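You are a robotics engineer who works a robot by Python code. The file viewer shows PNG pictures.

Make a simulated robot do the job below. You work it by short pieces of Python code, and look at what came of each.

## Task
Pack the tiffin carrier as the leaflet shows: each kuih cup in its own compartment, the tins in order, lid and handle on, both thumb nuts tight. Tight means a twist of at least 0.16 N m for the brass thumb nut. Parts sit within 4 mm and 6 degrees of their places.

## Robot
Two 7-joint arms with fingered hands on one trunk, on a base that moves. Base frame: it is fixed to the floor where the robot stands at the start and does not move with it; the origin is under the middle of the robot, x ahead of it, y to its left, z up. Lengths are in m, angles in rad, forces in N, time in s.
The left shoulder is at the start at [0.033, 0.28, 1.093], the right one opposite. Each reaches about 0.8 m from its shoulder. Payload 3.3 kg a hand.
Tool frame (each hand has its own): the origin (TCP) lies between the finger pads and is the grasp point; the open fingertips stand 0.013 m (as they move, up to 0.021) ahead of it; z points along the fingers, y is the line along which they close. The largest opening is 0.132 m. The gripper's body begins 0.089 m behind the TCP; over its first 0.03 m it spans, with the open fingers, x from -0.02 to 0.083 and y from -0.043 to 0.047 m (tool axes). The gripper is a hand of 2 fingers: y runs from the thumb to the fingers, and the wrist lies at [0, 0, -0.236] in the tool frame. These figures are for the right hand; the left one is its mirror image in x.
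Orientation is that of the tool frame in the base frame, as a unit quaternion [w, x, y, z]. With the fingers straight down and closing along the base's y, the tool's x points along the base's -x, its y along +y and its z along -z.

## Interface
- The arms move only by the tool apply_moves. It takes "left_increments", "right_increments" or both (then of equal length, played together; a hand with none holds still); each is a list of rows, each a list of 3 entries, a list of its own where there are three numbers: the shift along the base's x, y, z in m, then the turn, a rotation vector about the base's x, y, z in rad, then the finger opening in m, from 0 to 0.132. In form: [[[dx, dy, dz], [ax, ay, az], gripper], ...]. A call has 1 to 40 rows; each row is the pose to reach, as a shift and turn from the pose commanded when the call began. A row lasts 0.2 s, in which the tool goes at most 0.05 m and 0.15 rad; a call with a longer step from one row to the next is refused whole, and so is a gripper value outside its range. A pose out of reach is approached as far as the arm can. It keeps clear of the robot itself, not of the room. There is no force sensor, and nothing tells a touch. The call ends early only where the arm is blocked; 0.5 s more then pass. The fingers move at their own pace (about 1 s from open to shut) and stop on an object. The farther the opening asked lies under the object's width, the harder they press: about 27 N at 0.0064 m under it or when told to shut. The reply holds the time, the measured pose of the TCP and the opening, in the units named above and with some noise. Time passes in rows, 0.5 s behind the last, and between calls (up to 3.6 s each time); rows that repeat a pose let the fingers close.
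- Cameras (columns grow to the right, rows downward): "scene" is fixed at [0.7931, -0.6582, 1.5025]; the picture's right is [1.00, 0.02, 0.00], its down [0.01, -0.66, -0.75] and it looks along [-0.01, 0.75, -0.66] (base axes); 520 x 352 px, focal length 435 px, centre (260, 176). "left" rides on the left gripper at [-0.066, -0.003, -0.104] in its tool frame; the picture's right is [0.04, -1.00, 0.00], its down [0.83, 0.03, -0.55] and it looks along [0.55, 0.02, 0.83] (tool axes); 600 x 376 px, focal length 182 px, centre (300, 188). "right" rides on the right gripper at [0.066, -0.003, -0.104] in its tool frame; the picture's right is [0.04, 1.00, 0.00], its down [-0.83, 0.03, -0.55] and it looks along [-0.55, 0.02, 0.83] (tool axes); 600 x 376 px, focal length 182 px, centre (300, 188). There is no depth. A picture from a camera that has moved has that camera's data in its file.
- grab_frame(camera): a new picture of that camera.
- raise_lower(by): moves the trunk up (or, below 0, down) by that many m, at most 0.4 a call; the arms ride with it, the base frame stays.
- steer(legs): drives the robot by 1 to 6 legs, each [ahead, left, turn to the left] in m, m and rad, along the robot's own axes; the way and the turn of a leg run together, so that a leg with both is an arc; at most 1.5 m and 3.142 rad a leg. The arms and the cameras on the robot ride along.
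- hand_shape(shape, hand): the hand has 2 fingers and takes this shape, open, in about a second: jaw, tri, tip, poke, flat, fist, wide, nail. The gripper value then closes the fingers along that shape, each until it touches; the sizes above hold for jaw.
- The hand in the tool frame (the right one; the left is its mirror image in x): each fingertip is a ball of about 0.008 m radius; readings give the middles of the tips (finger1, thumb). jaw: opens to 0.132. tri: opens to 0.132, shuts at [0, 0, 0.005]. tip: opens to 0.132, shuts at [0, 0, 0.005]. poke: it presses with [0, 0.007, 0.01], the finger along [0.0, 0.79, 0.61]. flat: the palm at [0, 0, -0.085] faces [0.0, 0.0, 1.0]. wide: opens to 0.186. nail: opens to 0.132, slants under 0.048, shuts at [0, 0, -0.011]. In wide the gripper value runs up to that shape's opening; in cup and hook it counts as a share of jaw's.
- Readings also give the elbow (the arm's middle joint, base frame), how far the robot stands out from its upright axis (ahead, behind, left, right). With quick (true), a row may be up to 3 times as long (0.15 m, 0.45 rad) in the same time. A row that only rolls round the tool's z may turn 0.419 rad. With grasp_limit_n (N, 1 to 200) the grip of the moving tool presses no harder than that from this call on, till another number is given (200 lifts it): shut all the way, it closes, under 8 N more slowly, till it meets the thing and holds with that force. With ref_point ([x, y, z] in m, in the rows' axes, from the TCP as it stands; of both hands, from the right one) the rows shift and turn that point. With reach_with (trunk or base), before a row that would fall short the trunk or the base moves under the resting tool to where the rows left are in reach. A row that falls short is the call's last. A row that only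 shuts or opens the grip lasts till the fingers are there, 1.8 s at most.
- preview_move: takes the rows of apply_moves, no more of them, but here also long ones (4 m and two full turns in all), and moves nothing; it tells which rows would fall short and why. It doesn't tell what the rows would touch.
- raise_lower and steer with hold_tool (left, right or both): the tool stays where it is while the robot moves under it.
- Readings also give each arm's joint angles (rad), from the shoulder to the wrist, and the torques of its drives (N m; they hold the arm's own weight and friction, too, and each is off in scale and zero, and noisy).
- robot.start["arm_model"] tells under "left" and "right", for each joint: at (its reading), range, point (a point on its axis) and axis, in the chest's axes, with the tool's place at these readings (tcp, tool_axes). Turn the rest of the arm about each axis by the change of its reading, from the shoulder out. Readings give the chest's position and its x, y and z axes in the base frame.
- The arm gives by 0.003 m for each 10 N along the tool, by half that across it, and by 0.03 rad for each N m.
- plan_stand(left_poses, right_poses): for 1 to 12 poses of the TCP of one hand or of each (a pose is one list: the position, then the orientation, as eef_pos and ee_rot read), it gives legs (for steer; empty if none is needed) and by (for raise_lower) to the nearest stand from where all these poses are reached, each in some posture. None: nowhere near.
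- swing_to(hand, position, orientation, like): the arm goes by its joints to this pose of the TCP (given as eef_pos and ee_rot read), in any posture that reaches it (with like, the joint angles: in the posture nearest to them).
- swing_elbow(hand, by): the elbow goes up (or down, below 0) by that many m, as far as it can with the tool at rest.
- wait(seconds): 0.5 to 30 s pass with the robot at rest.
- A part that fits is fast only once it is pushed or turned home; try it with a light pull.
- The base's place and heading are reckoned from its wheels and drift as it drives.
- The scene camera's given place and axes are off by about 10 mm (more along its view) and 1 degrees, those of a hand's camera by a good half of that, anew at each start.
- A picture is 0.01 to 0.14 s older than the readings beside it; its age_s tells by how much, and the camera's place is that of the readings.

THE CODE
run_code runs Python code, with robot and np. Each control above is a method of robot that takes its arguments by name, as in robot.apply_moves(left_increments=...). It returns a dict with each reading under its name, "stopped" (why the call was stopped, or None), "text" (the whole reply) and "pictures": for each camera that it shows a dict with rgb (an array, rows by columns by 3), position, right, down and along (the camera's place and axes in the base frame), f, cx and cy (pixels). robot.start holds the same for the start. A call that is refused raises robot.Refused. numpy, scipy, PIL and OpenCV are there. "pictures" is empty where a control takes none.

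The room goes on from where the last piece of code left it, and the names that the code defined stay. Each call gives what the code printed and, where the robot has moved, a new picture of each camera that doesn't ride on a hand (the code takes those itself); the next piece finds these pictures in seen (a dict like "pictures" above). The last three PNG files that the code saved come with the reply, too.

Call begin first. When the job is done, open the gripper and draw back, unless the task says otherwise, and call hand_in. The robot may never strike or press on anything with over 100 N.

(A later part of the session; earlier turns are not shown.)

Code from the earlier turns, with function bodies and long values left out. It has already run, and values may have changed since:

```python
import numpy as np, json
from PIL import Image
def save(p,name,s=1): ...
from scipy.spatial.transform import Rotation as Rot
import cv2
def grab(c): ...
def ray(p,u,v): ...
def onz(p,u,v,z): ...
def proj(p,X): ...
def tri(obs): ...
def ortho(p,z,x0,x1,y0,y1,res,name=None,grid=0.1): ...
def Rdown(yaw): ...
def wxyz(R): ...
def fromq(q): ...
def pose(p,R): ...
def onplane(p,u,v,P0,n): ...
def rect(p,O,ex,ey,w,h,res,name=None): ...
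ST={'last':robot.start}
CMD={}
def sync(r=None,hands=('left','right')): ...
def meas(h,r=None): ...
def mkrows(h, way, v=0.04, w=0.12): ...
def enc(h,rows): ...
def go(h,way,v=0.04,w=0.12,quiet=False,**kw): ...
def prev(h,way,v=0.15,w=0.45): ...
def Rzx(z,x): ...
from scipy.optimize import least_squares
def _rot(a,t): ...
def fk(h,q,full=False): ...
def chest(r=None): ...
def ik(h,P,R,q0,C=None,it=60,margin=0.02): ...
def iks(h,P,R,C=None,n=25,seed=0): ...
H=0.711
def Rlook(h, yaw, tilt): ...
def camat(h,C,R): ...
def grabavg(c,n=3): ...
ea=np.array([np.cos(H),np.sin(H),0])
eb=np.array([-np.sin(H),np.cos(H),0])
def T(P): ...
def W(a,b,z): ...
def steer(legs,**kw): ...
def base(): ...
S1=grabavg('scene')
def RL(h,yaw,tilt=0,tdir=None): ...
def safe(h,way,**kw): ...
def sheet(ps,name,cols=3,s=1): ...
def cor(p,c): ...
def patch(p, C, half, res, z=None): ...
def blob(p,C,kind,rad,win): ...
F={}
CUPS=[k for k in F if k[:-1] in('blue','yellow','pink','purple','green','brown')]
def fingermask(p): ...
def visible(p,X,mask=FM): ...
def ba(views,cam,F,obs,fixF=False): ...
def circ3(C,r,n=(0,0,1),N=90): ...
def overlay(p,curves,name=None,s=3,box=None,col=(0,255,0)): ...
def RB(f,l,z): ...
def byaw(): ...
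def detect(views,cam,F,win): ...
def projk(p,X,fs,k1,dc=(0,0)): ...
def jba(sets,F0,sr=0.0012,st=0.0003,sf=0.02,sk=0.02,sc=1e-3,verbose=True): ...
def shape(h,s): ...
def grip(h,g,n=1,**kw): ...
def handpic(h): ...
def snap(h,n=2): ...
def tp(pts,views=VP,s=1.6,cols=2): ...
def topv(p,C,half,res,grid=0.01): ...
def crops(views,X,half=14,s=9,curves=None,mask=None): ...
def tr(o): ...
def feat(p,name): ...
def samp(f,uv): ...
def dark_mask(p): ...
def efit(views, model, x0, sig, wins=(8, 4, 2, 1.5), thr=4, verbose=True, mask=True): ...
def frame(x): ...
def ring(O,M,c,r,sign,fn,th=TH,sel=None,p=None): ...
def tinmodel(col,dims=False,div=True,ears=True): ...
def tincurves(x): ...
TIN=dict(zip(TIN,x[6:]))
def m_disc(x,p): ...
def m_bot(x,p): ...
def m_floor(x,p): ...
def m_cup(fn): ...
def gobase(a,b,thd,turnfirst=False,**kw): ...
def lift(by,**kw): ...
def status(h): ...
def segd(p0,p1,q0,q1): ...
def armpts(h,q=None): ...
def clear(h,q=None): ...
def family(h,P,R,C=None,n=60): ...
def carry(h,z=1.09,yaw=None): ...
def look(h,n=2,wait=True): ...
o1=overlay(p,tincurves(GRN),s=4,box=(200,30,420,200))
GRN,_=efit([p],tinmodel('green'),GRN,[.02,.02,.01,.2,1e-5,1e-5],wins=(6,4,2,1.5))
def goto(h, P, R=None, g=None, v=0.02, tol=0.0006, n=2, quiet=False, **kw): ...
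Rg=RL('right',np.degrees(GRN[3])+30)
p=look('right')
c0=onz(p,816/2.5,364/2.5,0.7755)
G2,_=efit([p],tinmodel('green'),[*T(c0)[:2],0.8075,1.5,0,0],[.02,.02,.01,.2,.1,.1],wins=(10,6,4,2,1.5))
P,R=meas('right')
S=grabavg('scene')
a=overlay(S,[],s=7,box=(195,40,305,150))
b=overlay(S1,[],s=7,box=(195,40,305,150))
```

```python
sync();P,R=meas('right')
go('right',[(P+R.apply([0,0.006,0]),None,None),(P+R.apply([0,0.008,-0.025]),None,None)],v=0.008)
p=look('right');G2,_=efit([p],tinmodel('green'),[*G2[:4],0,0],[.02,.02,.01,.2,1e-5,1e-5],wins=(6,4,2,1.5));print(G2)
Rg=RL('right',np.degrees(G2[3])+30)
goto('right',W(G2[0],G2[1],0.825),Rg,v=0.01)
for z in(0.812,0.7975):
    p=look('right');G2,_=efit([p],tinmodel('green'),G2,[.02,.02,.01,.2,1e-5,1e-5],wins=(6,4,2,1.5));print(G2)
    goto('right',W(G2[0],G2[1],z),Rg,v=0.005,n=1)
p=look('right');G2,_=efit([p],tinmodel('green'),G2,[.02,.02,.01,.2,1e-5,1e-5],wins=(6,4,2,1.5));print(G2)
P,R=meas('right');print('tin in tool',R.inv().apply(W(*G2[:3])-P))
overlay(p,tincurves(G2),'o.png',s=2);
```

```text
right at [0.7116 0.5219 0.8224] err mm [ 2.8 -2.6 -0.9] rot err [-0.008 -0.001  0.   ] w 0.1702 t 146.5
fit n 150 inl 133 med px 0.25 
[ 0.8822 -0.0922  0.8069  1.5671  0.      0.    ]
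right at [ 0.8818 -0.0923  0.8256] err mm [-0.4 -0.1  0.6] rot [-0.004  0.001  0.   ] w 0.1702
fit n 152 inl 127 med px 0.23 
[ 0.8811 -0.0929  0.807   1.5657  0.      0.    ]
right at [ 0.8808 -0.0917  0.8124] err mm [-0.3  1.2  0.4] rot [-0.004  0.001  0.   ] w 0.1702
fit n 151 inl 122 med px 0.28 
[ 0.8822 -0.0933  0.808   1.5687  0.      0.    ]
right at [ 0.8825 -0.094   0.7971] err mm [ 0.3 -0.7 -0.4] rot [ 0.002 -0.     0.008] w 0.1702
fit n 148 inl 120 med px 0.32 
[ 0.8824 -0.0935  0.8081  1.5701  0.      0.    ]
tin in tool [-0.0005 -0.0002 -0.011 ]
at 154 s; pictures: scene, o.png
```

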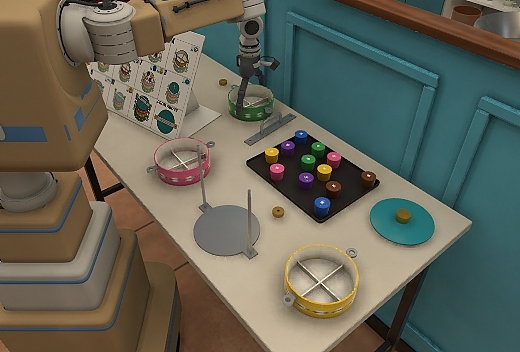

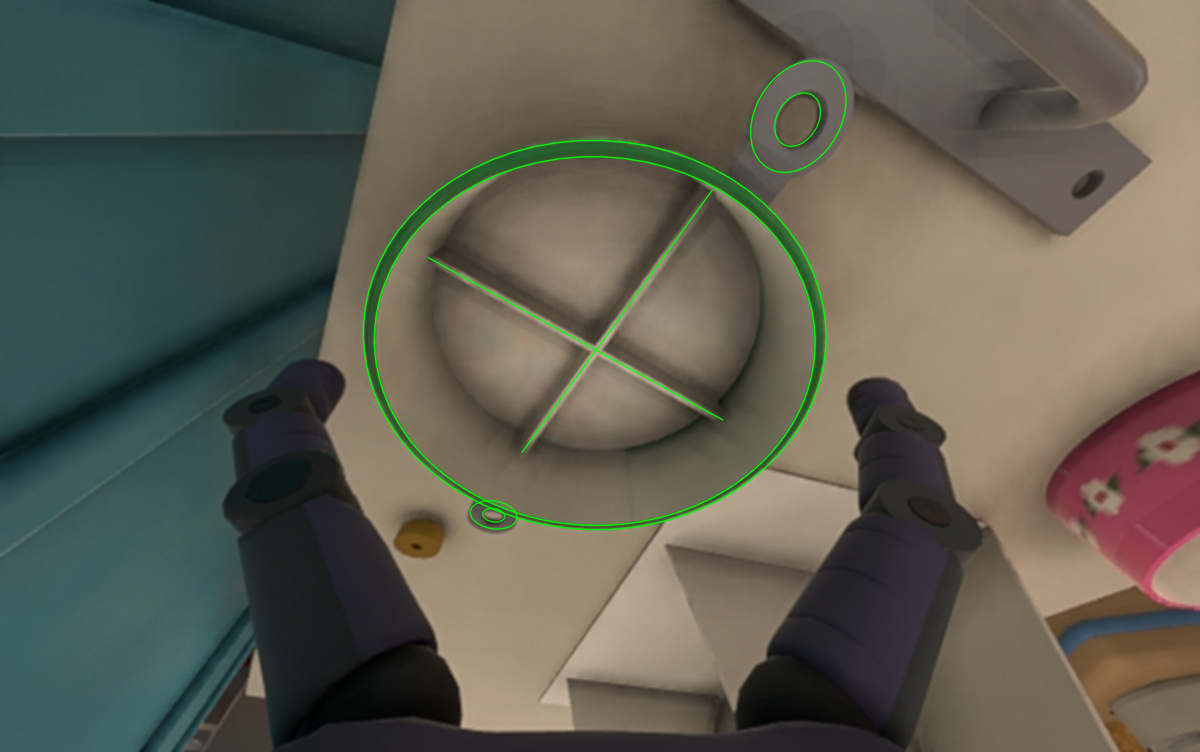

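```python
def tin_in_tool(h,col,x0,show=None,sig=(.01,.01,.01,.1,.1,.1),wins=(6,4,2,1.5)):
    p=look(h);x,info=efit([p],tinmodel(col),x0,sig,wins=wins)
    P,R=meas(h);O,M=frame(x);t=R.inv().apply(O-P)
    print('tin',x,'in tool mm',np.round(t*1000,1),'w',ST['last'][h+'_gripper_width'],ST['last'][h+'_fingertips'])
    if show: overlay(p,tincurves(x),show,s=2)
    return x,p
grip('right',0.15,grasp_limit_n=15)
grip('right',0.125,n=3)
x,p=tin_in_tool('right','green',G2,'o1.png')
P0=CMD['right'][0].copy();go('right',[(P0+[0,0,0.02],None,None)],v=0.005)
x,p=tin_in_tool('right','green',x+[0,0,0.02,0,0,0],'o2.png')
```

```text
right at [0.7301 0.5047 0.7971] err mm [ 2.7 -1.1 -1.4] rot err [-0.006  0.001  0.006] w 0.1524 t 154.9
right at [0.7294 0.5052 0.7981] err mm [ 2.  -0.6 -0.4] rot err [-0.002  0.     0.009] w 0.1276 t 156.4
fit n 135 inl 125 med px 0.14 
tin [ 0.8814 -0.0939  0.8073  1.5633  0.0129  0.0038] in tool mm [ 0.   0.9 -9.4] w 0.1266 [[-0.0003, 0.0752, 0.0033], [-0.0005, -0.0753, 0.0026]]
right at [0.7284 0.5056 0.8169] err mm [ 1.  -0.2 -1.6] rot err [-0.006  0.003  0.006] w 0.1266 t 158.2
fit n 136 inl 121 med px 0.13 
tin [ 0.8808 -0.0921  0.8264  1.5637  0.0099  0.0089] in tool mm [-0.6  0.8 -9.6] w 0.1268 [[-0.0003, 0.0763, 0.003], [-0.0005, -0.0753, 0.0026]]
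at 159 s; pictures: scene, o1.png, o2.png
```

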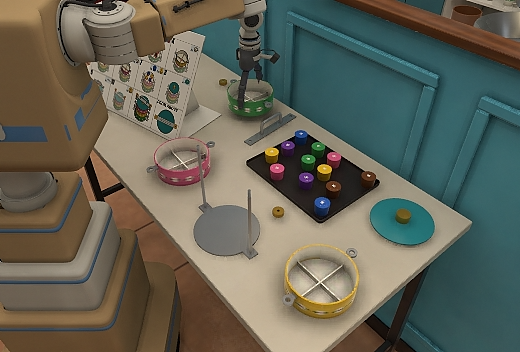

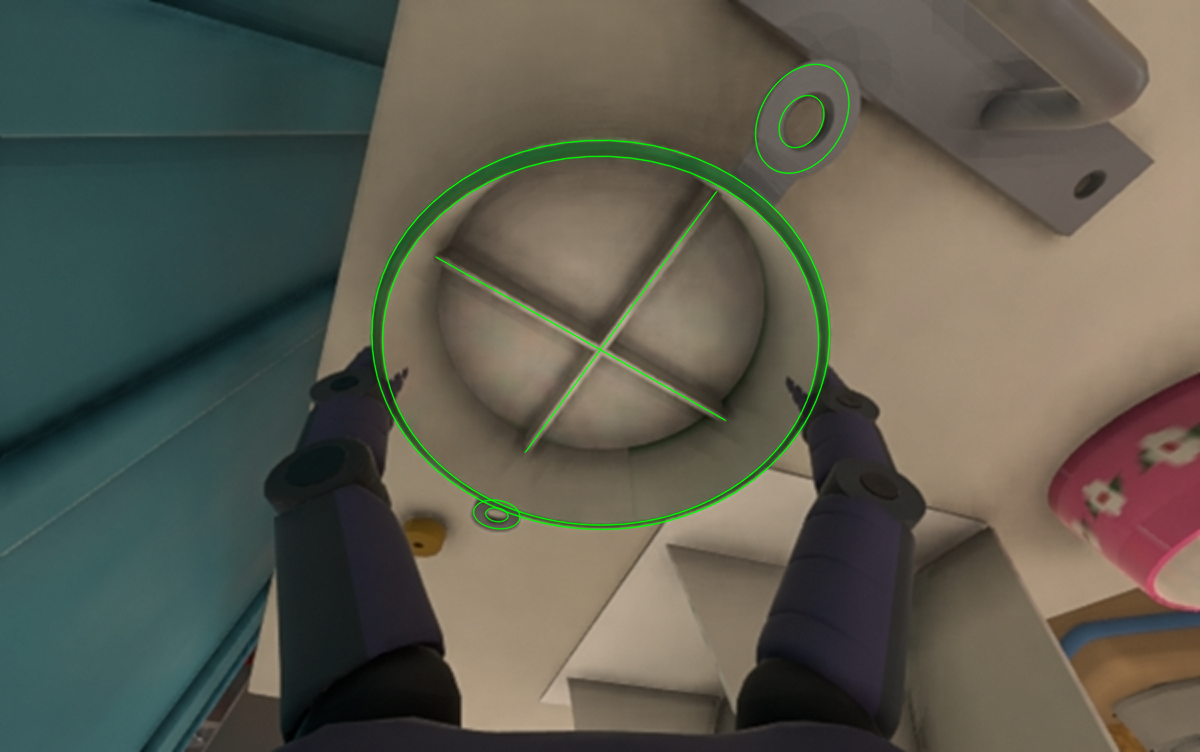

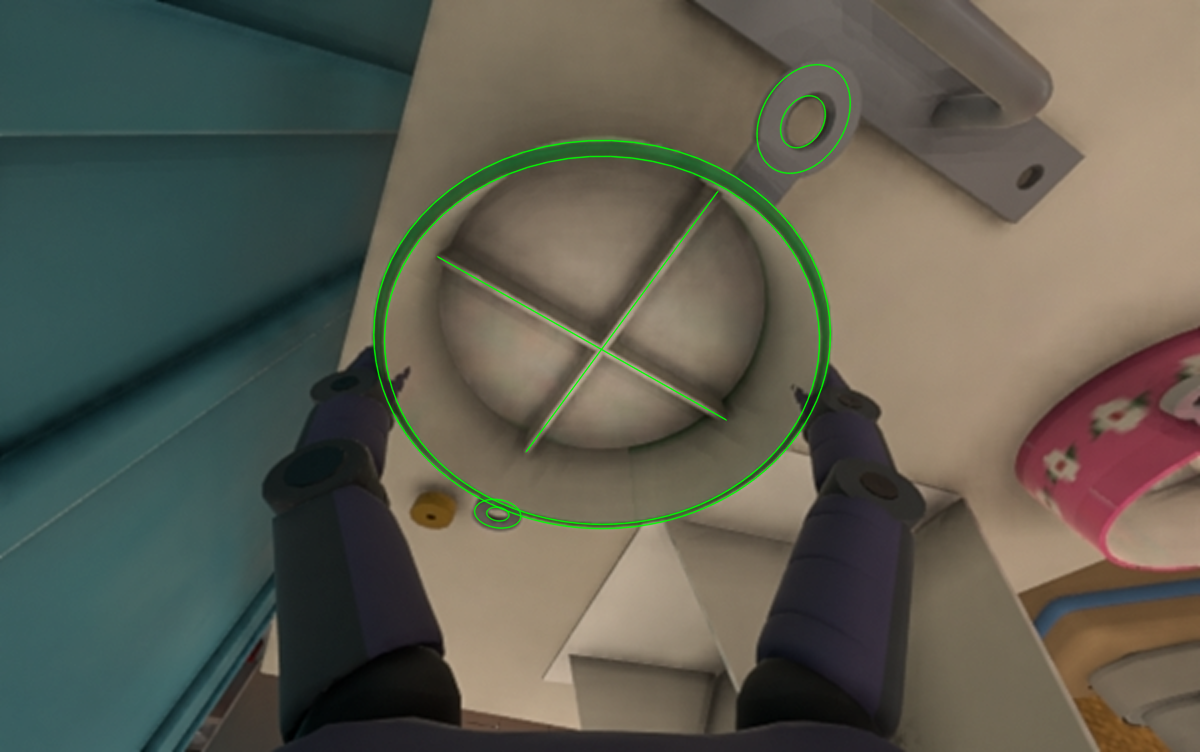

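```python
def holdrel(h,x):
    P,R=meas(h);O,M=frame(x);return R.inv().apply(O-P),R.inv().as_matrix()@M
def xfrom(O,M):
    z=M[:,2];rv=np.cross([0,0,1],z);Mz=Rot.from_rotvec(rv).inv().as_matrix()@M
    return np.r_[T(O),(np.arctan2(Mz[1,0],Mz[0,0])-H+np.pi)%(2*np.pi)-np.pi,rv@ea,rv@eb]
def predicted(h,rel):
    P,R=meas(h);return xfrom(P+R.apply(rel[0]),R.as_matrix()@rel[1])
REL=holdrel('right',x)
go('right',[(CMD['right'][0]+[0,0,0.06],None,None)],v=0.015)
lift(0.05);status('right')
x,p=tin_in_tool('right','green',predicted('right',REL))
gobase(0.215,-0.42,np.degrees(base()[2]));status('right');status('left')
x,p=tin_in_tool('right','green',predicted('right',REL),'o1.png')
print(prev('right',[(RB(0.42,-0.25,1.02),None,None),(RB(0.38,-0.17,1.03),None,None)]))
```

```text
right at [0.7282 0.5034 0.8786] err mm [ 0.8 -2.4  0.1] rot err [-0.006  0.003  0.006] w 0.1269 t 159.8
chest z 1.2173 stopped None L [0.2823 0.3113 1.0997] R [ 0.8815 -0.0919  0.9262]
right tcp [ 0.8815 -0.0919  0.9262] elbow [ 0.7444 -0.2493  1.2522] q [1.841, 1.004, -1.948, 1.206, -1.459, 0.182, -1.014] w 0.1268
fit n 139 inl 131 med px 0.14 
tin [ 0.8797 -0.0938  0.9361  1.5653  0.0065  0.0075] in tool mm [ 0.7  2.4 -9.4] w 0.1268 [[-0.0003, 0.0763, 0.003], [-0.0005, -0.0753, 0.0026]]
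base a,b,th [ 0.2088 -0.4273] 0.887 stopped None t 164.3
right tcp [ 0.8693 -0.4435  0.9282] elbow [ 0.7318 -0.5967  1.2488] q [1.843, 1.005, -1.948, 1.206, -1.459, 0.182, -1.014] w 0.1268
left tcp [ 0.2763 -0.0346  1.1002] elbow [ 0.0606 -0.0097  1.3945] q [2.32, 0.445, -1.806, 1.89, -1.461, 0.646, 0.883] w 0.1318
fit n 140 inl 130 med px 0.18 
tin [ 0.8692 -0.4435  0.9362  1.5557  0.0045  0.0047] in tool mm [ 0.8  1.1 -9.2] w 0.1268 [[-0.0003, 0.0763, 0.003], [-0.0005, -0.0753, 0.0026]]
every row is in reach
right fingertips at the last pose, as now bent (base frame): [[0.572, 0.125, 1.026], [0.623, 0.268, 1.026]]
at 165 s; pictures: scene, o1.png
```

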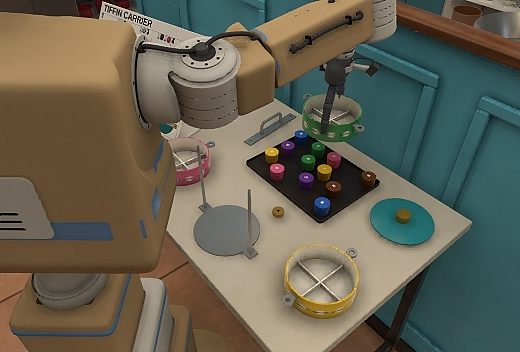

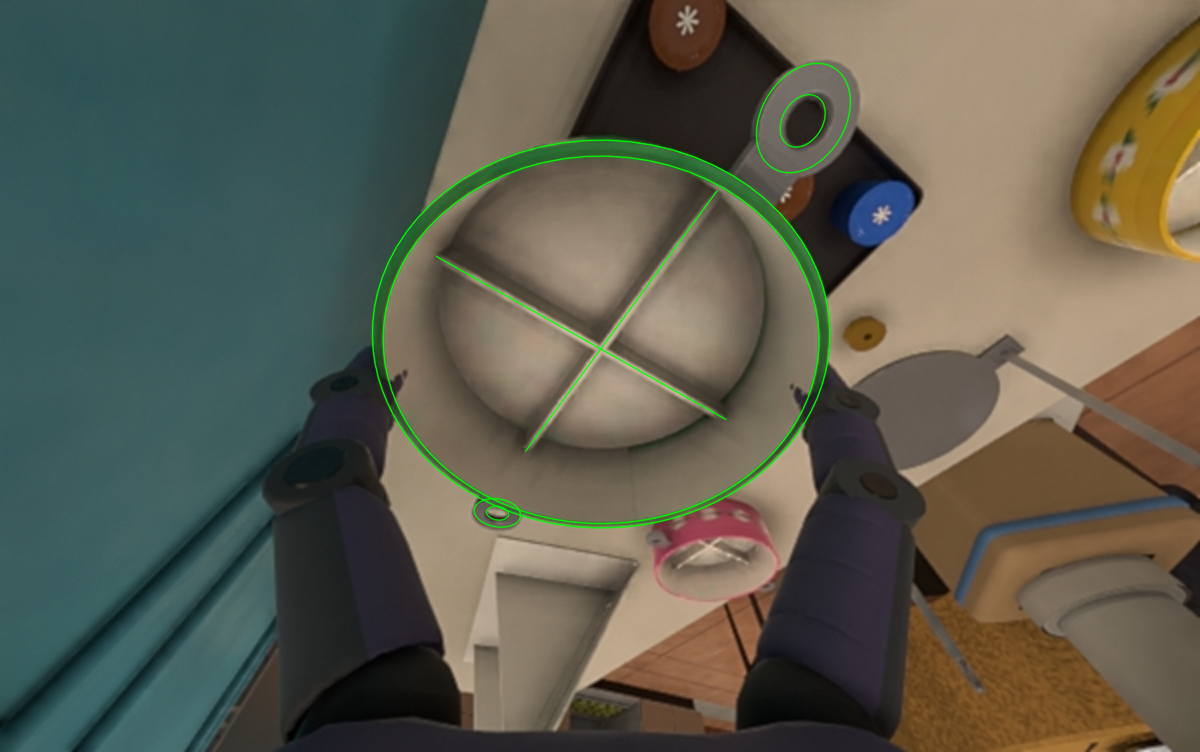

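```python
safe('right',[(RB(0.42,-0.25,1.02),None,None),(RB(0.38,-0.17,1.035),None,None)],v=0.03);status('right')
gobase(0.12,-0.432,20);status('right');status('left')
for i in range(4):
    r=robot.wait(seconds=0.5);ST['last']=r;p0=grab('right');P,R=meas('right')
    print(P,R.inv().apply(p0['position']-P),R.inv().apply(p0['along']),R.inv().apply(p0['right']))
x,p=tin_in_tool('right','green',predicted('right',REL),'o1.png')
```

```text
right at [0.5973 0.1986 1.0338] err mm [ 0.8  1.3 -1.2] rot err [-0.002 -0.002  0.   ] w 0.1267 t 168.1
right tcp [ 0.5822 -0.2393  1.0338] elbow [ 0.6433 -0.4437  1.3744] q [2.211, 0.309, -1.974, 1.792, -1.246, 0.525, 0.25] w 0.1267
base a,b,th [ 0.1194 -0.4332] 0.352 stopped None t 170.8
right tcp [ 0.5362 -0.4606  1.0351] elbow [ 0.4868 -0.6683  1.3739] q [2.211, 0.311, -1.972, 1.798, -1.246, 0.524, 0.251] w 0.1267
left tcp [ 0.378  -0.126   1.0995] elbow [0.207  0.0012 1.395 ] q [2.321, 0.443, -1.806, 1.888, -1.463, 0.648, 0.883] w 0.1318
[0.7069 0.0012 1.035 ] [ 0.0668 -0.0023 -0.1033] [-0.5519  0.0215  0.8336] [0.0402 0.9991 0.0008]
[0.7068 0.0012 1.035 ] [ 0.0668 -0.0025 -0.1033] [-0.5519  0.0216  0.8336] [0.0403 0.9991 0.0008]
[0.7069 0.0012 1.035 ] [ 0.0668 -0.0023 -0.1033] [-0.5519  0.0215  0.8336] [0.0402 0.9991 0.0008]
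[0.7069 0.0012 1.035 ] [ 0.0668 -0.0023 -0.1033] [-0.5519  0.0215  0.8336] [0.0401 0.9992 0.0008]
fit n 130 inl 108 med px 0.15 
tin [ 0.5355 -0.4607  1.0429  1.0203  0.0067  0.0045] in tool mm [ 0.3  0.8 -7.9] w 0.1267 [[-0.0003, 0.075, 0.0033], [-0.0005, -0.0753, 0.0026]]
at 173 s; pictures: scene, o1.png
```

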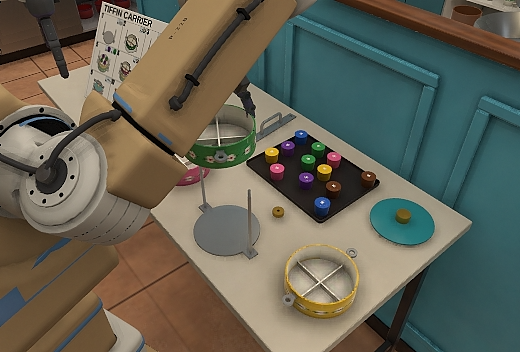

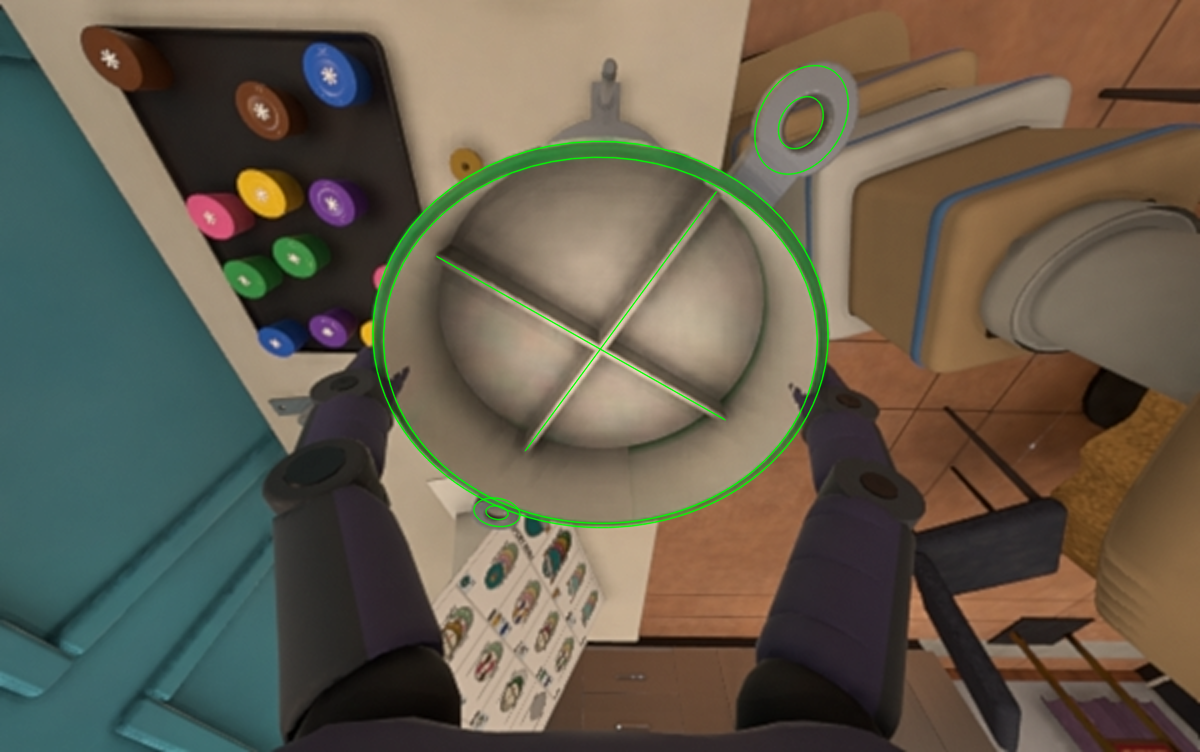

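```python
MAP={k:T(F[k]) for k in CUPS+['nut1']};MAP['rodL']=np.array([0.5351,-0.3750,0.946]);MAP['rodR']=np.array([0.5346,-0.5490,0.946])
OFF=np.zeros(3);PIV=np.array([0.535,-0.462])
def mp(k,off=None):
    o=OFF if off is None else off;v=MAP[k] if isinstance(k,str) else np.array(k,float);d=v[:2]-PIV;c,s=np.cos(o[2]),np.sin(o[2])
    return W(PIV[0]+o[0]+c*d[0]-s*d[1],PIV[1]+o[1]+s*d[0]+c*d[1],v[2])
GONE=set()
def localize(p,win=0.012,extra=(),skip=(),verbose=True):
    global OFF
    for w in(win,0.004):
        obs=[]
        for k in CUPS+['nut1']:
            if k in GONE or k in skip: continue
            X=mp(k)
            if not visible(p,X,dark_mask(p)): continue
            Y,s=blob(p,X,'white',0.004,w) if k in CUPS else blob(p,X,'dark',0.003,w)
            if s>3: obs.append((k,proj(p,Y)))
        obs+=list(extra)
        s=least_squares(lambda o:np.r_[np.concatenate([proj(p,mp(k,o))-uv for k,uv in obs])/0.4,(o-OFF)/[0.05,0.05,0.05]],OFF,loss='cauchy',x_scale=0.003);OFF=s.x
    r=[np.linalg.norm(proj(p,mp(k))-uv) for k,uv in obs]
    if verbose: print('OFF',OFF,'n',len(obs),'res',np.round(sorted(r),1))
    return OFF
def rodcurves():
    cs=[]
    for k in('rodL','rodR'):
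        X=mp(k);cs+=[(circ3(X,0.003),(255,0,0)),(np.array([X,X-[0,0,0.18]]),(255,0,0))]
    return cs
print(T(onz(p,610/2,68/2,0.946)),T(onz(p,465/2,166/2,0.7727)),MAP['nut1'])
localize(p,skip=('pink2','yellow1'));print(T(mp('rodL')),T(mp('rodR')))
overlay(p,rodcurves()+[mp(k) for k in CUPS],'o.png',s=3,box=(20,0,450,376));
```

```text
[ 0.5337 -0.5538  0.946 ] [ 0.6549 -0.5051  0.7727] [ 0.655  -0.5001  0.7727]
OFF [ 0.     -0.0038 -0.0015] n 9 res [0.  0.  0.1 0.1 0.2 0.2 0.2 0.3 0.4]
[ 0.5353 -0.3788  0.946 ] [ 0.5345 -0.5528  0.946 ]
at 173 s; pictures: o.png
```

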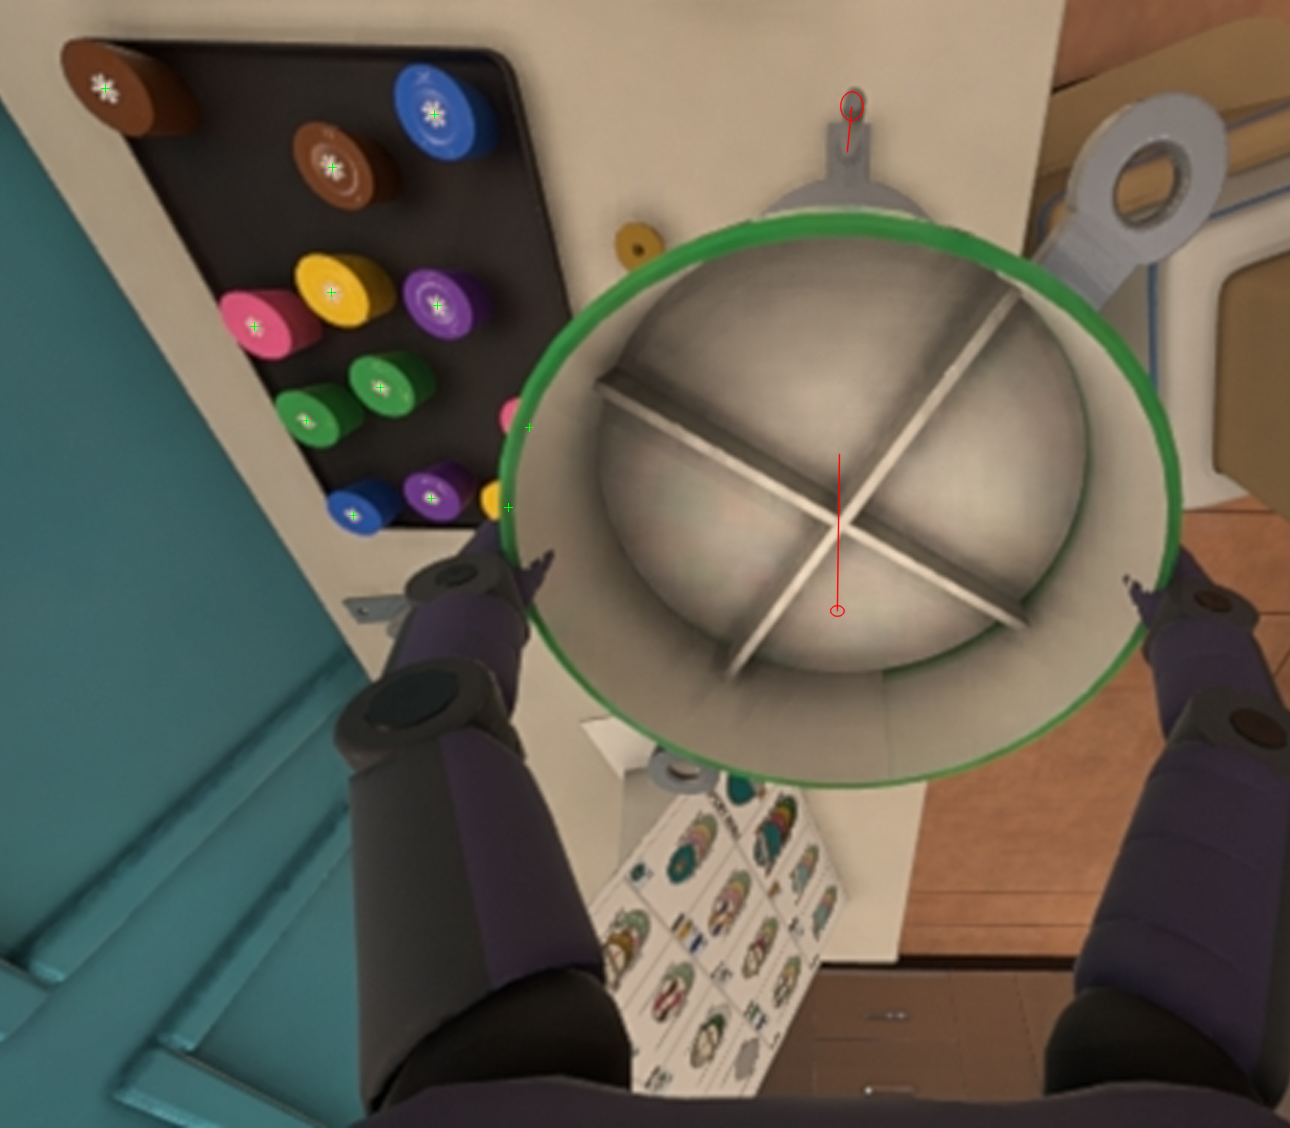

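```python
def carrier_x(z):
    L,R_=T(mp('rodL')),T(mp('rodR'));c=(L+R_)/2;return np.array([c[0],c[1],z,np.arctan2(L[1]-R_[1],L[0]-R_[0]),0,0])
def align(h,xm,xd,v=0.01,w=0.1,level=False,**kw):
    xd=np.array(xd,float);xd[3]=xm[3]+(xd[3]-xm[3]+np.pi/2)%np.pi-np.pi/2
    if not level: xd[4:]=xm[4:]
    Om,Mm=frame(xm);Od,Md=frame(xd);D=Rot.from_matrix(Md@Mm.T)
    P,R,_=CMD[h];Pm=meas(h)[0]
    Pn=P+(Od+D.apply(Pm-Om)-Pm)
    print('move mm',np.round(T(Pn-P)*1000,1),'turn deg',np.round(np.degrees(T(D.as_rotvec())),2))
    return safe(h,[(Pn,D*R,None)],v=v,w=w,quiet=True,**kw)
REL=holdrel('right',x)
align('right',x,carrier_x(x[2]))
x,p=tin_in_tool('right','green',predicted('right',REL));localize(p,0.006)
align('right',x,carrier_x(0.972),v=0.015)
x,p=tin_in_tool('right','green',predicted('right',REL));localize(p,0.006);print(carrier_x(0.972))
overlay(p,rodcurves()+tincurves(x),'o.png',s=3,box=(150,0,500,376))
r=safe('left',[(W(0.50,-0.24,1.0),RL('left',-85,12,-50),None)],w=0.15)
pl=look('left');overlay(pl,rodcurves()+tincurves(x),'o2.png',s=3,box=(150,0,500,376));status('left')
```

```text
move mm [-0.9 -4.6  0. ] turn deg [ 0.14 -0.21 31.29]
fit n 136 inl 124 med px 0.14 
tin [ 0.5334 -0.4694  1.0408  1.5656  0.0072  0.0048] in tool mm [-0.1  1.9 -7.9] w 0.1267 [[-0.0003, 0.075, 0.0033], [-0.0005, -0.0753, 0.0026]]
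OFF [-0.0014 -0.0051 -0.0013] n 8 res [0.1 0.1 0.1 0.1 0.2 0.2 0.2 0.3]
move mm [  0.1   2.3 -68.8] turn deg [ 0.   -0.    0.05]
fit n 138 inl 124 med px 0.14 
tin [ 0.5345 -0.4663  0.9737  1.5634  0.0077  0.0027] in tool mm [-0.1  1.8 -8.4] w 0.1267 [[-0.0003, 0.075, 0.0033], [-0.0005, -0.0753, 0.0026]]
OFF [ 0.0007 -0.0043 -0.0018] n 5 res [0.1 0.2 0.2 0.8 1.1]
[ 0.5355 -0.4663  0.972   1.5661  0.      0.    ]
left at [0.5365 0.1437 0.9988] err mm [ 1.  -0.7 -1.2] rot err [-0.001 -0.002  0.001] w 0.1318 t 180.6
left tcp [ 0.5005 -0.2413  0.9987] elbow [ 0.2884 -0.0674  1.3511] q [2.108, 0.098, -2.04, 1.583, -0.925, 0.442, -0.262] w 0.1318
at 181 s; pictures: scene, o.png, o2.png
```

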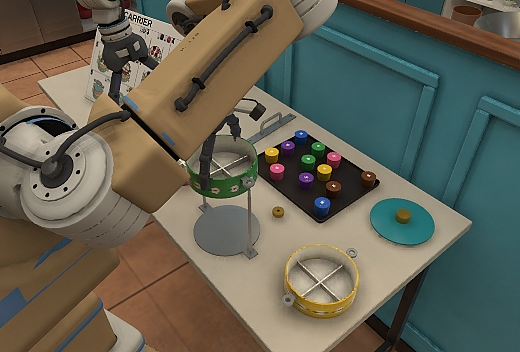

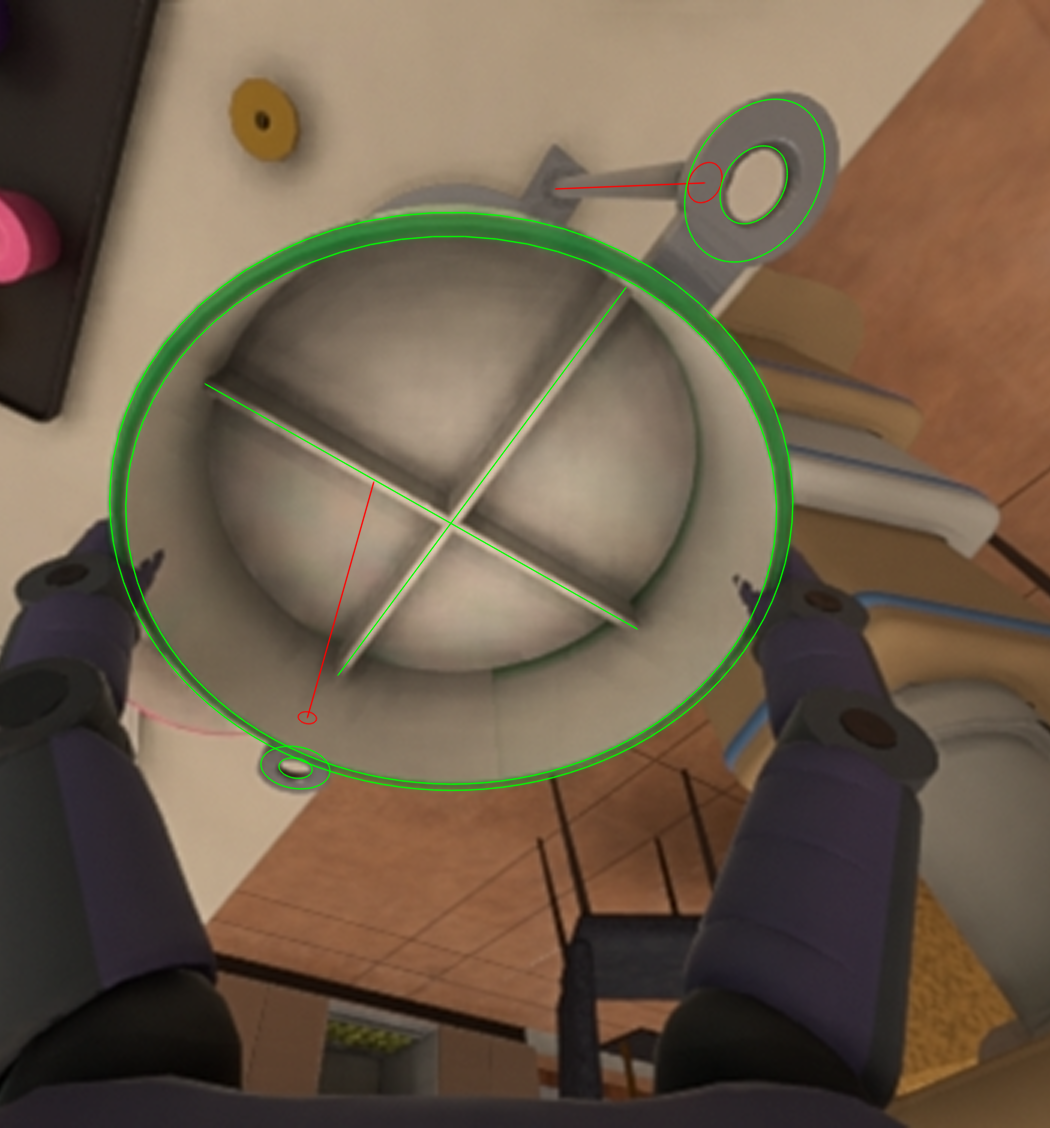

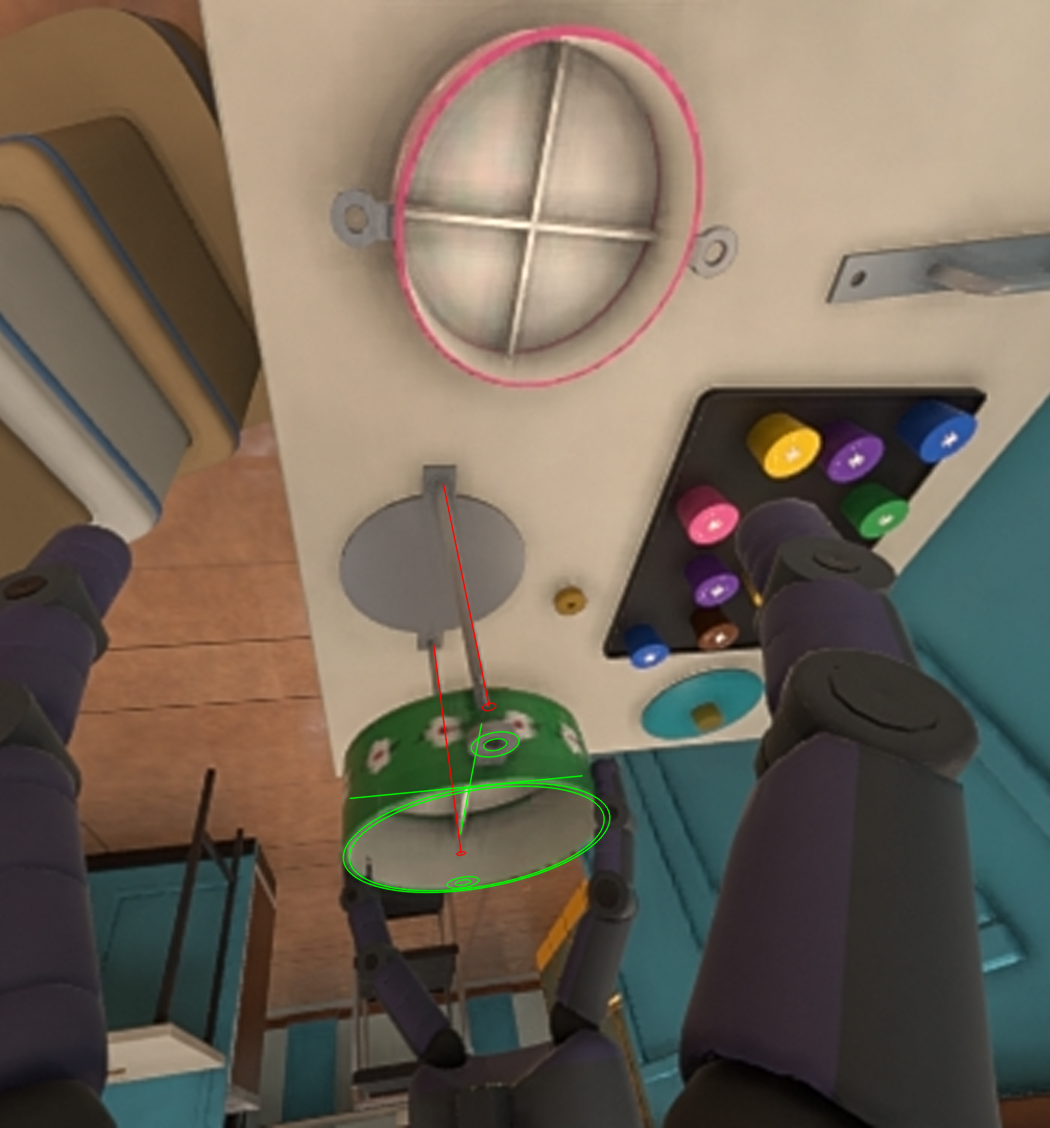

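```python
TIN['ez']=-0.008
def zoom(p,X,curves=(),half=22,s=14):
    u,v=proj(p,X);u0,v0=int(round(u))-half,int(round(v))-half
    im=np.pad(np.asarray(p['rgb']),((half*2,half*2),(half*2,half*2),(0,0)))[v0+2*half:v0+4*half,u0+2*half:u0+4*half]
    q=dict(p);q['rgb']=im;q['cx']=p['cx']-u0;q['cy']=p['cy']-v0
    o=overlay(q,curves,s=s);cv2.putText(o,'%d,%d s%d'%(u0,v0,s),(2,12),0,0.45,(255,255,0),1);return o
def both(col,half=(22,22)):
    global OFF,x,p,pl,xl
    x,p=tin_in_tool('right',col,predicted('right',REL));localize(p,0.005);cr=carrier_x(x[2]);print('R: tin-carrier mm',np.round((x[:2]-cr[:2])*1000,1),'yaw mrad',round(((x[3]-cr[3]+np.pi/2)%np.pi-np.pi/2)*1000,1))
    a=[zoom(p,mp('rodR'),rodcurves()+tincurves(x),26,10),zoom(p,mp('rodR'),(),26,10)]
    O0=OFF.copy();pl=snap('left');localize(pl,0.005);cl=carrier_x(x[2])
    xl,_=efit([pl],tinmodel(col),x,[.005,.005,.002,.02,.01,.01],wins=(3,2,1.5));print('L: tin-carrier mm',np.round((xl[:2]-cl[:2])*1000,1),'yaw mrad',round(((xl[3]-cl[3]+np.pi/2)%np.pi-np.pi/2)*1000,1),xl)
    b=[zoom(pl,mp('rodL'),rodcurves()+tincurves(xl),20,13),zoom(pl,mp('rodL'),(),20,13)];OFF=O0
    sheet(a+b,'z.png',2)
align('right',x,carrier_x(0.9635),v=0.005)
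both('green')
```

```text
move mm [  1.    0.  -10.2] turn deg [ 0.   -0.    0.16]
fit n 143 inl 123 med px 0.21 
tin [ 0.5353 -0.4666  0.9632  1.563  -0.0001  0.0047] in tool mm [-0.1  1.7 -8.9] w 0.1267 [[-0.0003, 0.075, 0.0033], [-0.0005, -0.0753, 0.0026]]
OFF [-0.0015 -0.0045 -0.0024] n 4 res [0.1 0.1 0.2 0.2]
R: tin-carrier mm [ 2.  -0.2] yaw mrad -2.5
OFF [-0.0017 -0.005  -0.0007] n 8 res [0.  0.1 0.1 0.2 0.2 0.2 0.3 0.5]
fit n 88 inl 80 med px 0.14 
L: tin-carrier mm [2.  0.8] yaw mrad -0.7 [ 0.5351 -0.4662  0.9628  1.5666 -0.0079  0.0065]
at 183 s; pictures: scene, z.png
```

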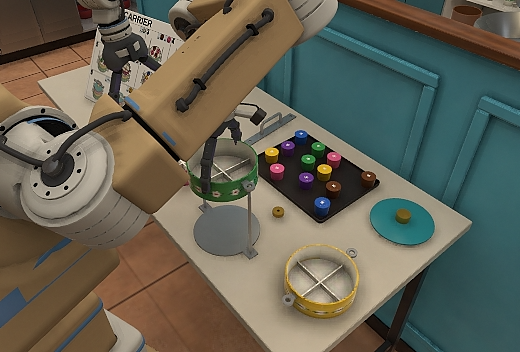

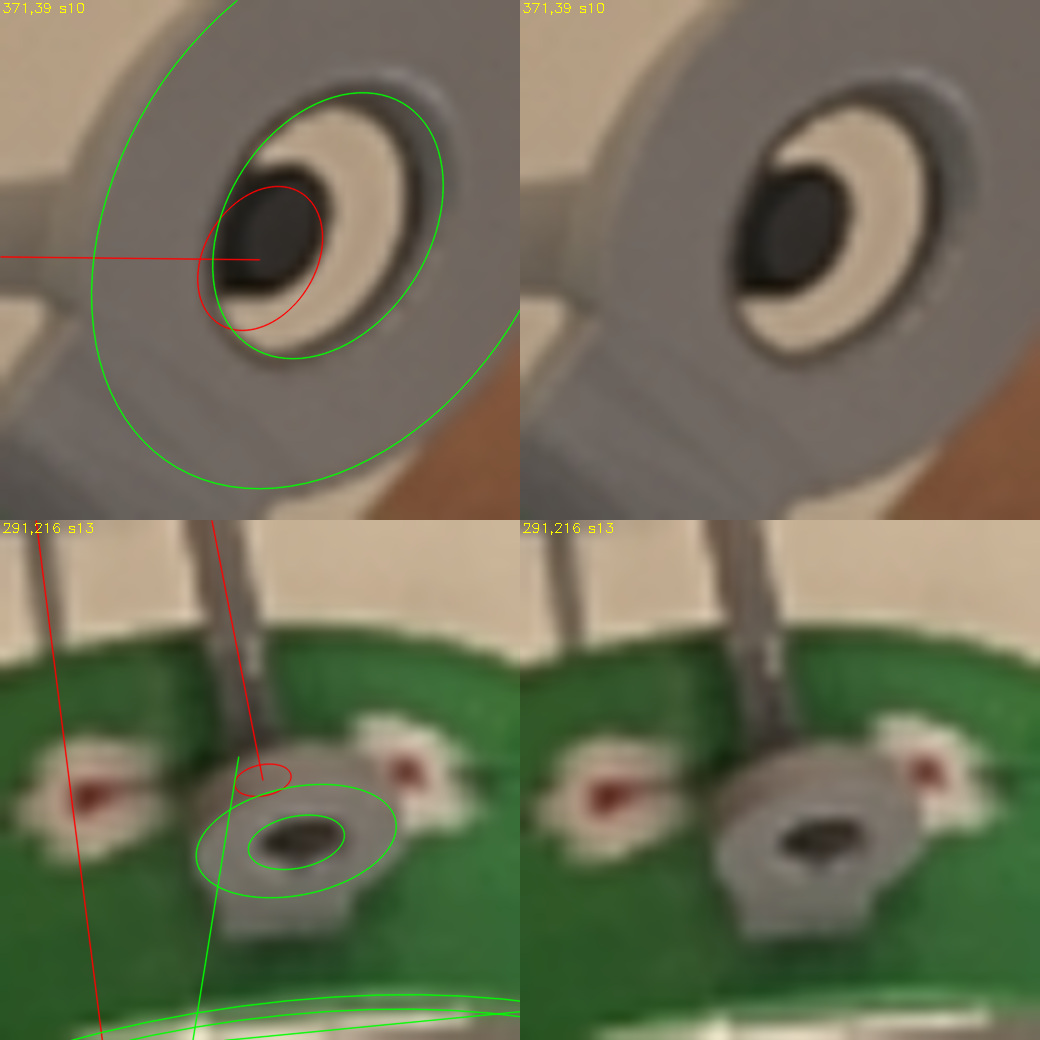

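```python
MAP['rodR']+=np.array([0.0,-0.0008,0]);MAP['rodL']+=np.array([-0.0004,0,0])
def nudge(h,da,db,dz,v=0.004,dyaw=0,**kw):
    R=Rot.from_euler('z',np.radians(dyaw))*CMD[h][1]
    return go(h,[(CMD[h][0]+W(da,db,dz)/1000,R,None)],v=v,quiet=True,**kw)
nudge('right',-2.1,-0.7,-2)
both('green')
```

```text
fit n 140 inl 123 med px 0.18 
tin [ 0.5314 -0.4677  0.9612  1.5631  0.0022  0.0038] in tool mm [ 0.4  3.6 -8.7] w 0.1267 [[-0.0003, 0.075, 0.0033], [-0.0005, -0.0753, 0.0026]]
OFF [-0.002  -0.0054 -0.0028] n 4 res [0.2 0.2 0.2 0.9]
R: tin-carrier mm [-1.3  0.1] yaw mrad -4.3
OFF [-0.0017 -0.0054  0.0011] n 8 res [0.1 0.2 0.2 0.2 0.2 0.3 0.3 0.4]
fit n 92 inl 83 med px 0.13 
L: tin-carrier mm [-0.1  1.3] yaw mrad -6.3 [ 0.5329 -0.4664  0.9605  1.565  -0.0088  0.0059]
at 184 s; pictures: scene, z.png
```

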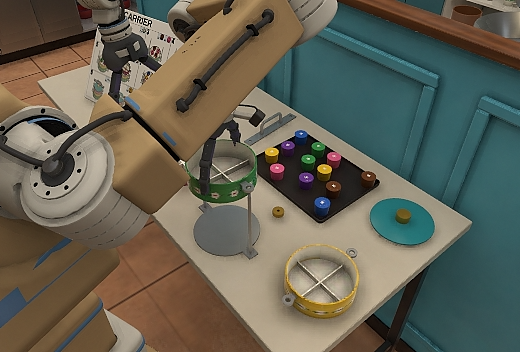

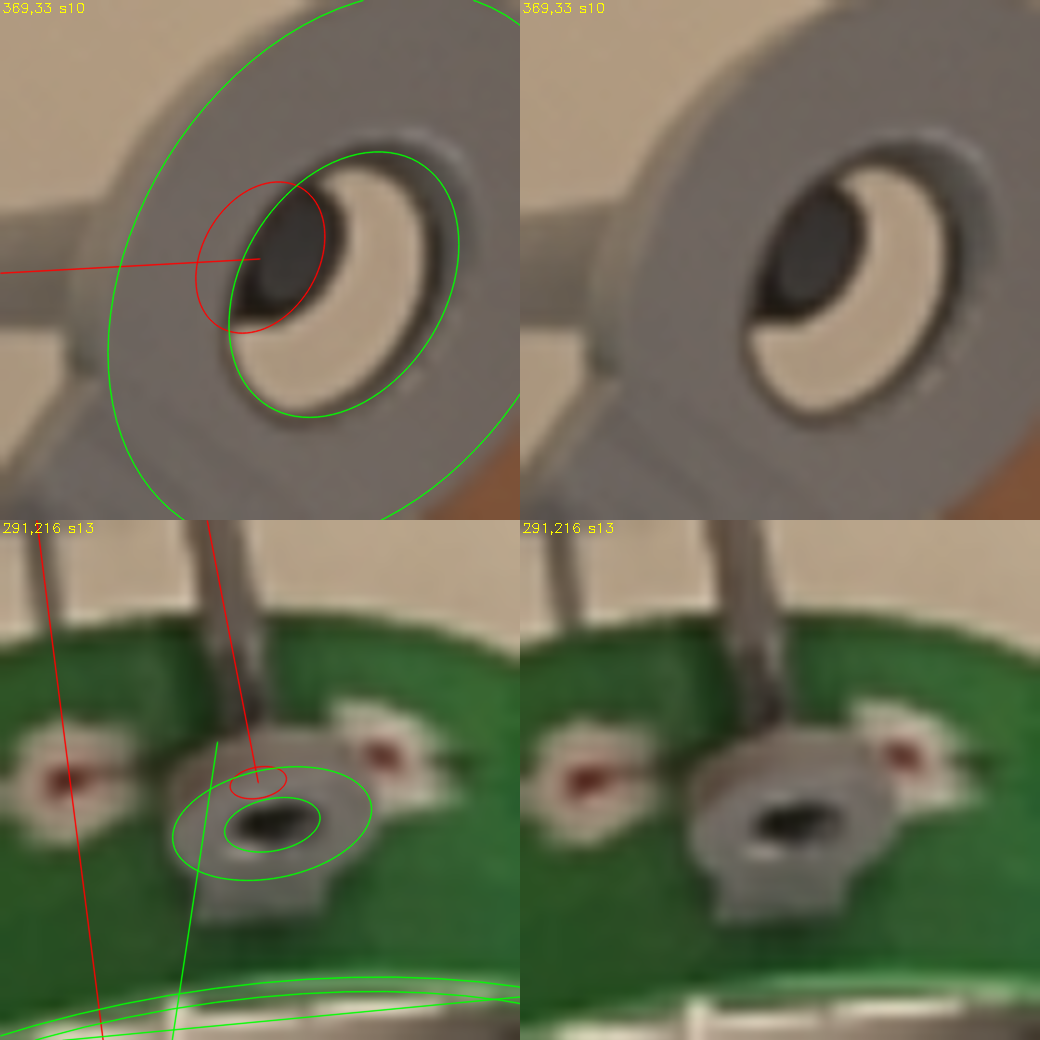

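```python
nudge('right',0.2,-1.1,0,dyaw=0.3)
nudge('right',0,0,-14,v=0.002)
both('green')
```

```text
fit n 144 inl 129 med px 0.18 
tin [ 0.5332 -0.4689  0.9467  1.5711  0.0018  0.0047] in tool mm [-0.   0.9 -9.1] w 0.1267 [[-0.0003, 0.075, 0.0033], [-0.0005, -0.0753, 0.0026]]
OFF [-0.0009 -0.0047 -0.0033] n 4 res [0.1 0.2 0.3 0.3]
R: tin-carrier mm [-0.5 -1.8] yaw mrad 4.2
OFF [-0.0016 -0.0052  0.0004] n 8 res [0.1 0.1 0.1 0.1 0.2 0.2 0.3 0.4]
fit n 98 inl 86 med px 0.13 
L: tin-carrier mm [-0.2 -1. ] yaw mrad 7.7 [ 0.5328 -0.4687  0.9467  1.5784 -0.0096  0.0072]
at 187 s; pictures: scene, z.png
```

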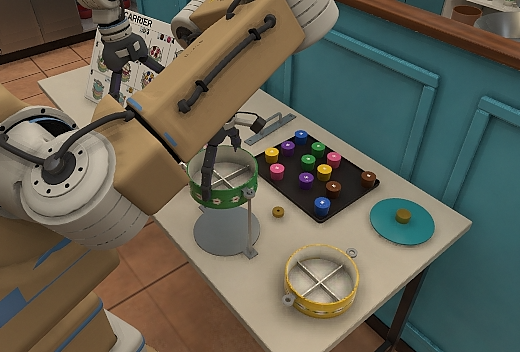

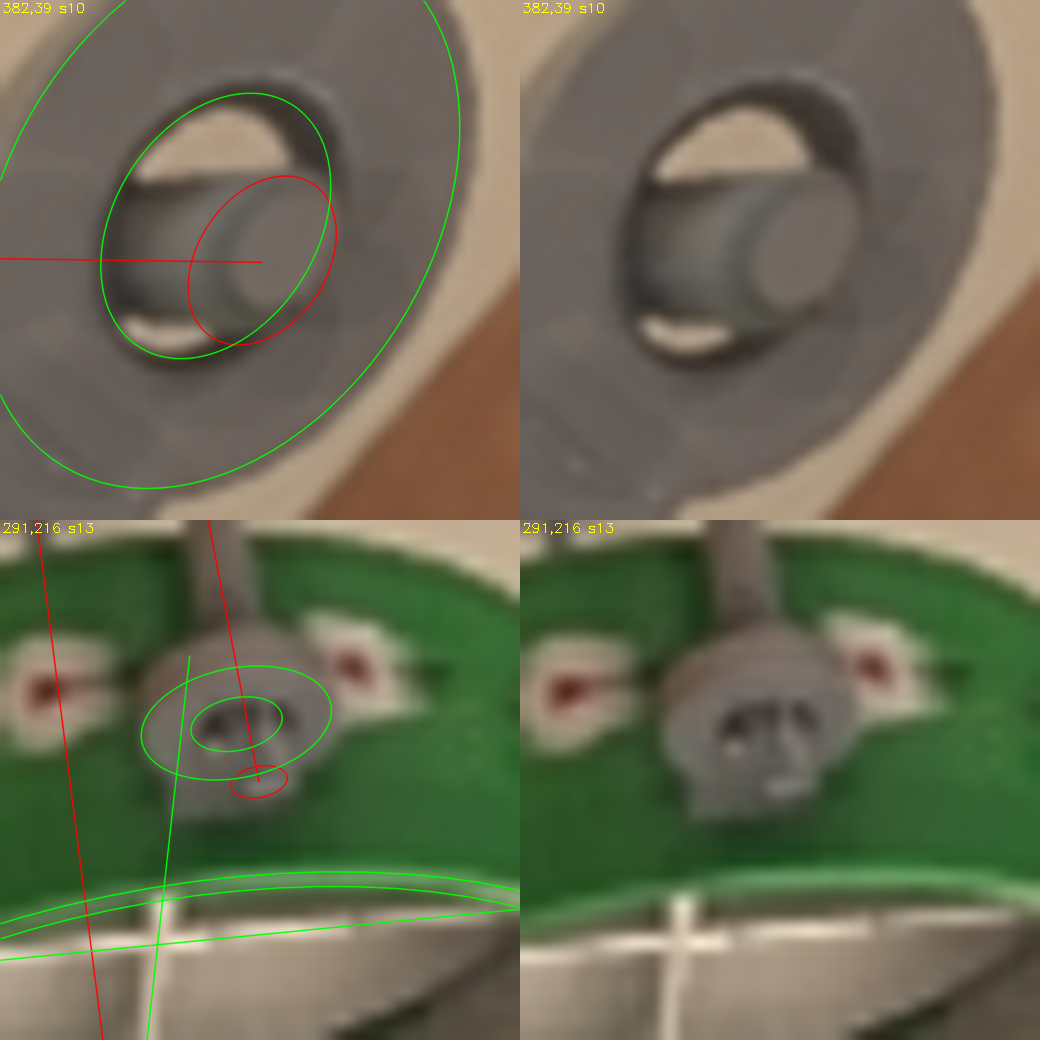

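```python
nudge('right',0.3,0.6,-45,v=0.005)
x,p=tin_in_tool('right','green',predicted('right',REL))
nudge('right',0,0,-40,v=0.005)
x,p=tin_in_tool('right','green',predicted('right',REL))
nudge('right',0,0,-42,v=0.005)
x,p=tin_in_tool('right','green',predicted('right',REL));print(carrier_x(0));status('right')
pl=snap('left');localize(pl,0.005)
sheet([overlay(p,rodcurves()+tincurves(x),s=2.5,box=(150,0,500,376)),overlay(pl,[],s=5,box=(215,120,390,308))],'o.png',2)
```

```text
fit n 145 inl 127 med px 0.16 
tin [ 0.5327 -0.4682  0.9022  1.5713  0.0035  0.0042] in tool mm [-0.7  1.8 -7.9] w 0.1267 [[-0.0003, 0.075, 0.0033], [-0.0005, -0.0753, 0.0026]]
fit n 146 inl 127 med px 0.19 
tin [ 0.5325 -0.4671  0.8616  1.5707  0.0065  0.006 ] in tool mm [ 0.2  1.7 -7.5] w 0.1267 [[-0.0003, 0.075, 0.0033], [-0.0005, -0.0753, 0.0026]]
fit n 144 inl 128 med px 0.20 
tin [ 0.5337 -0.4683  0.8203  1.5691 -0.0014  0.007 ] in tool mm [  2.1   1.8 -10.2] w 0.1267 [[-0.0003, 0.075, 0.0033], [-0.0005, -0.0753, 0.0026]]
[ 0.5338 -0.4671  0.      1.5669  0.      0.    ]
right tcp [ 0.5341 -0.4655  0.8101] elbow [ 0.5273 -0.6332  1.237 ] q [1.723, 0.237, -2.238, 1.693, -0.918, 0.049, -0.326] w 0.1267
OFF [-0.0017 -0.005  -0.0006] n 9 res [0.  0.  0.1 0.1 0.2 0.2 0.2 0.3 0.3]
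at 195 s; pictures: scene, o.png
```

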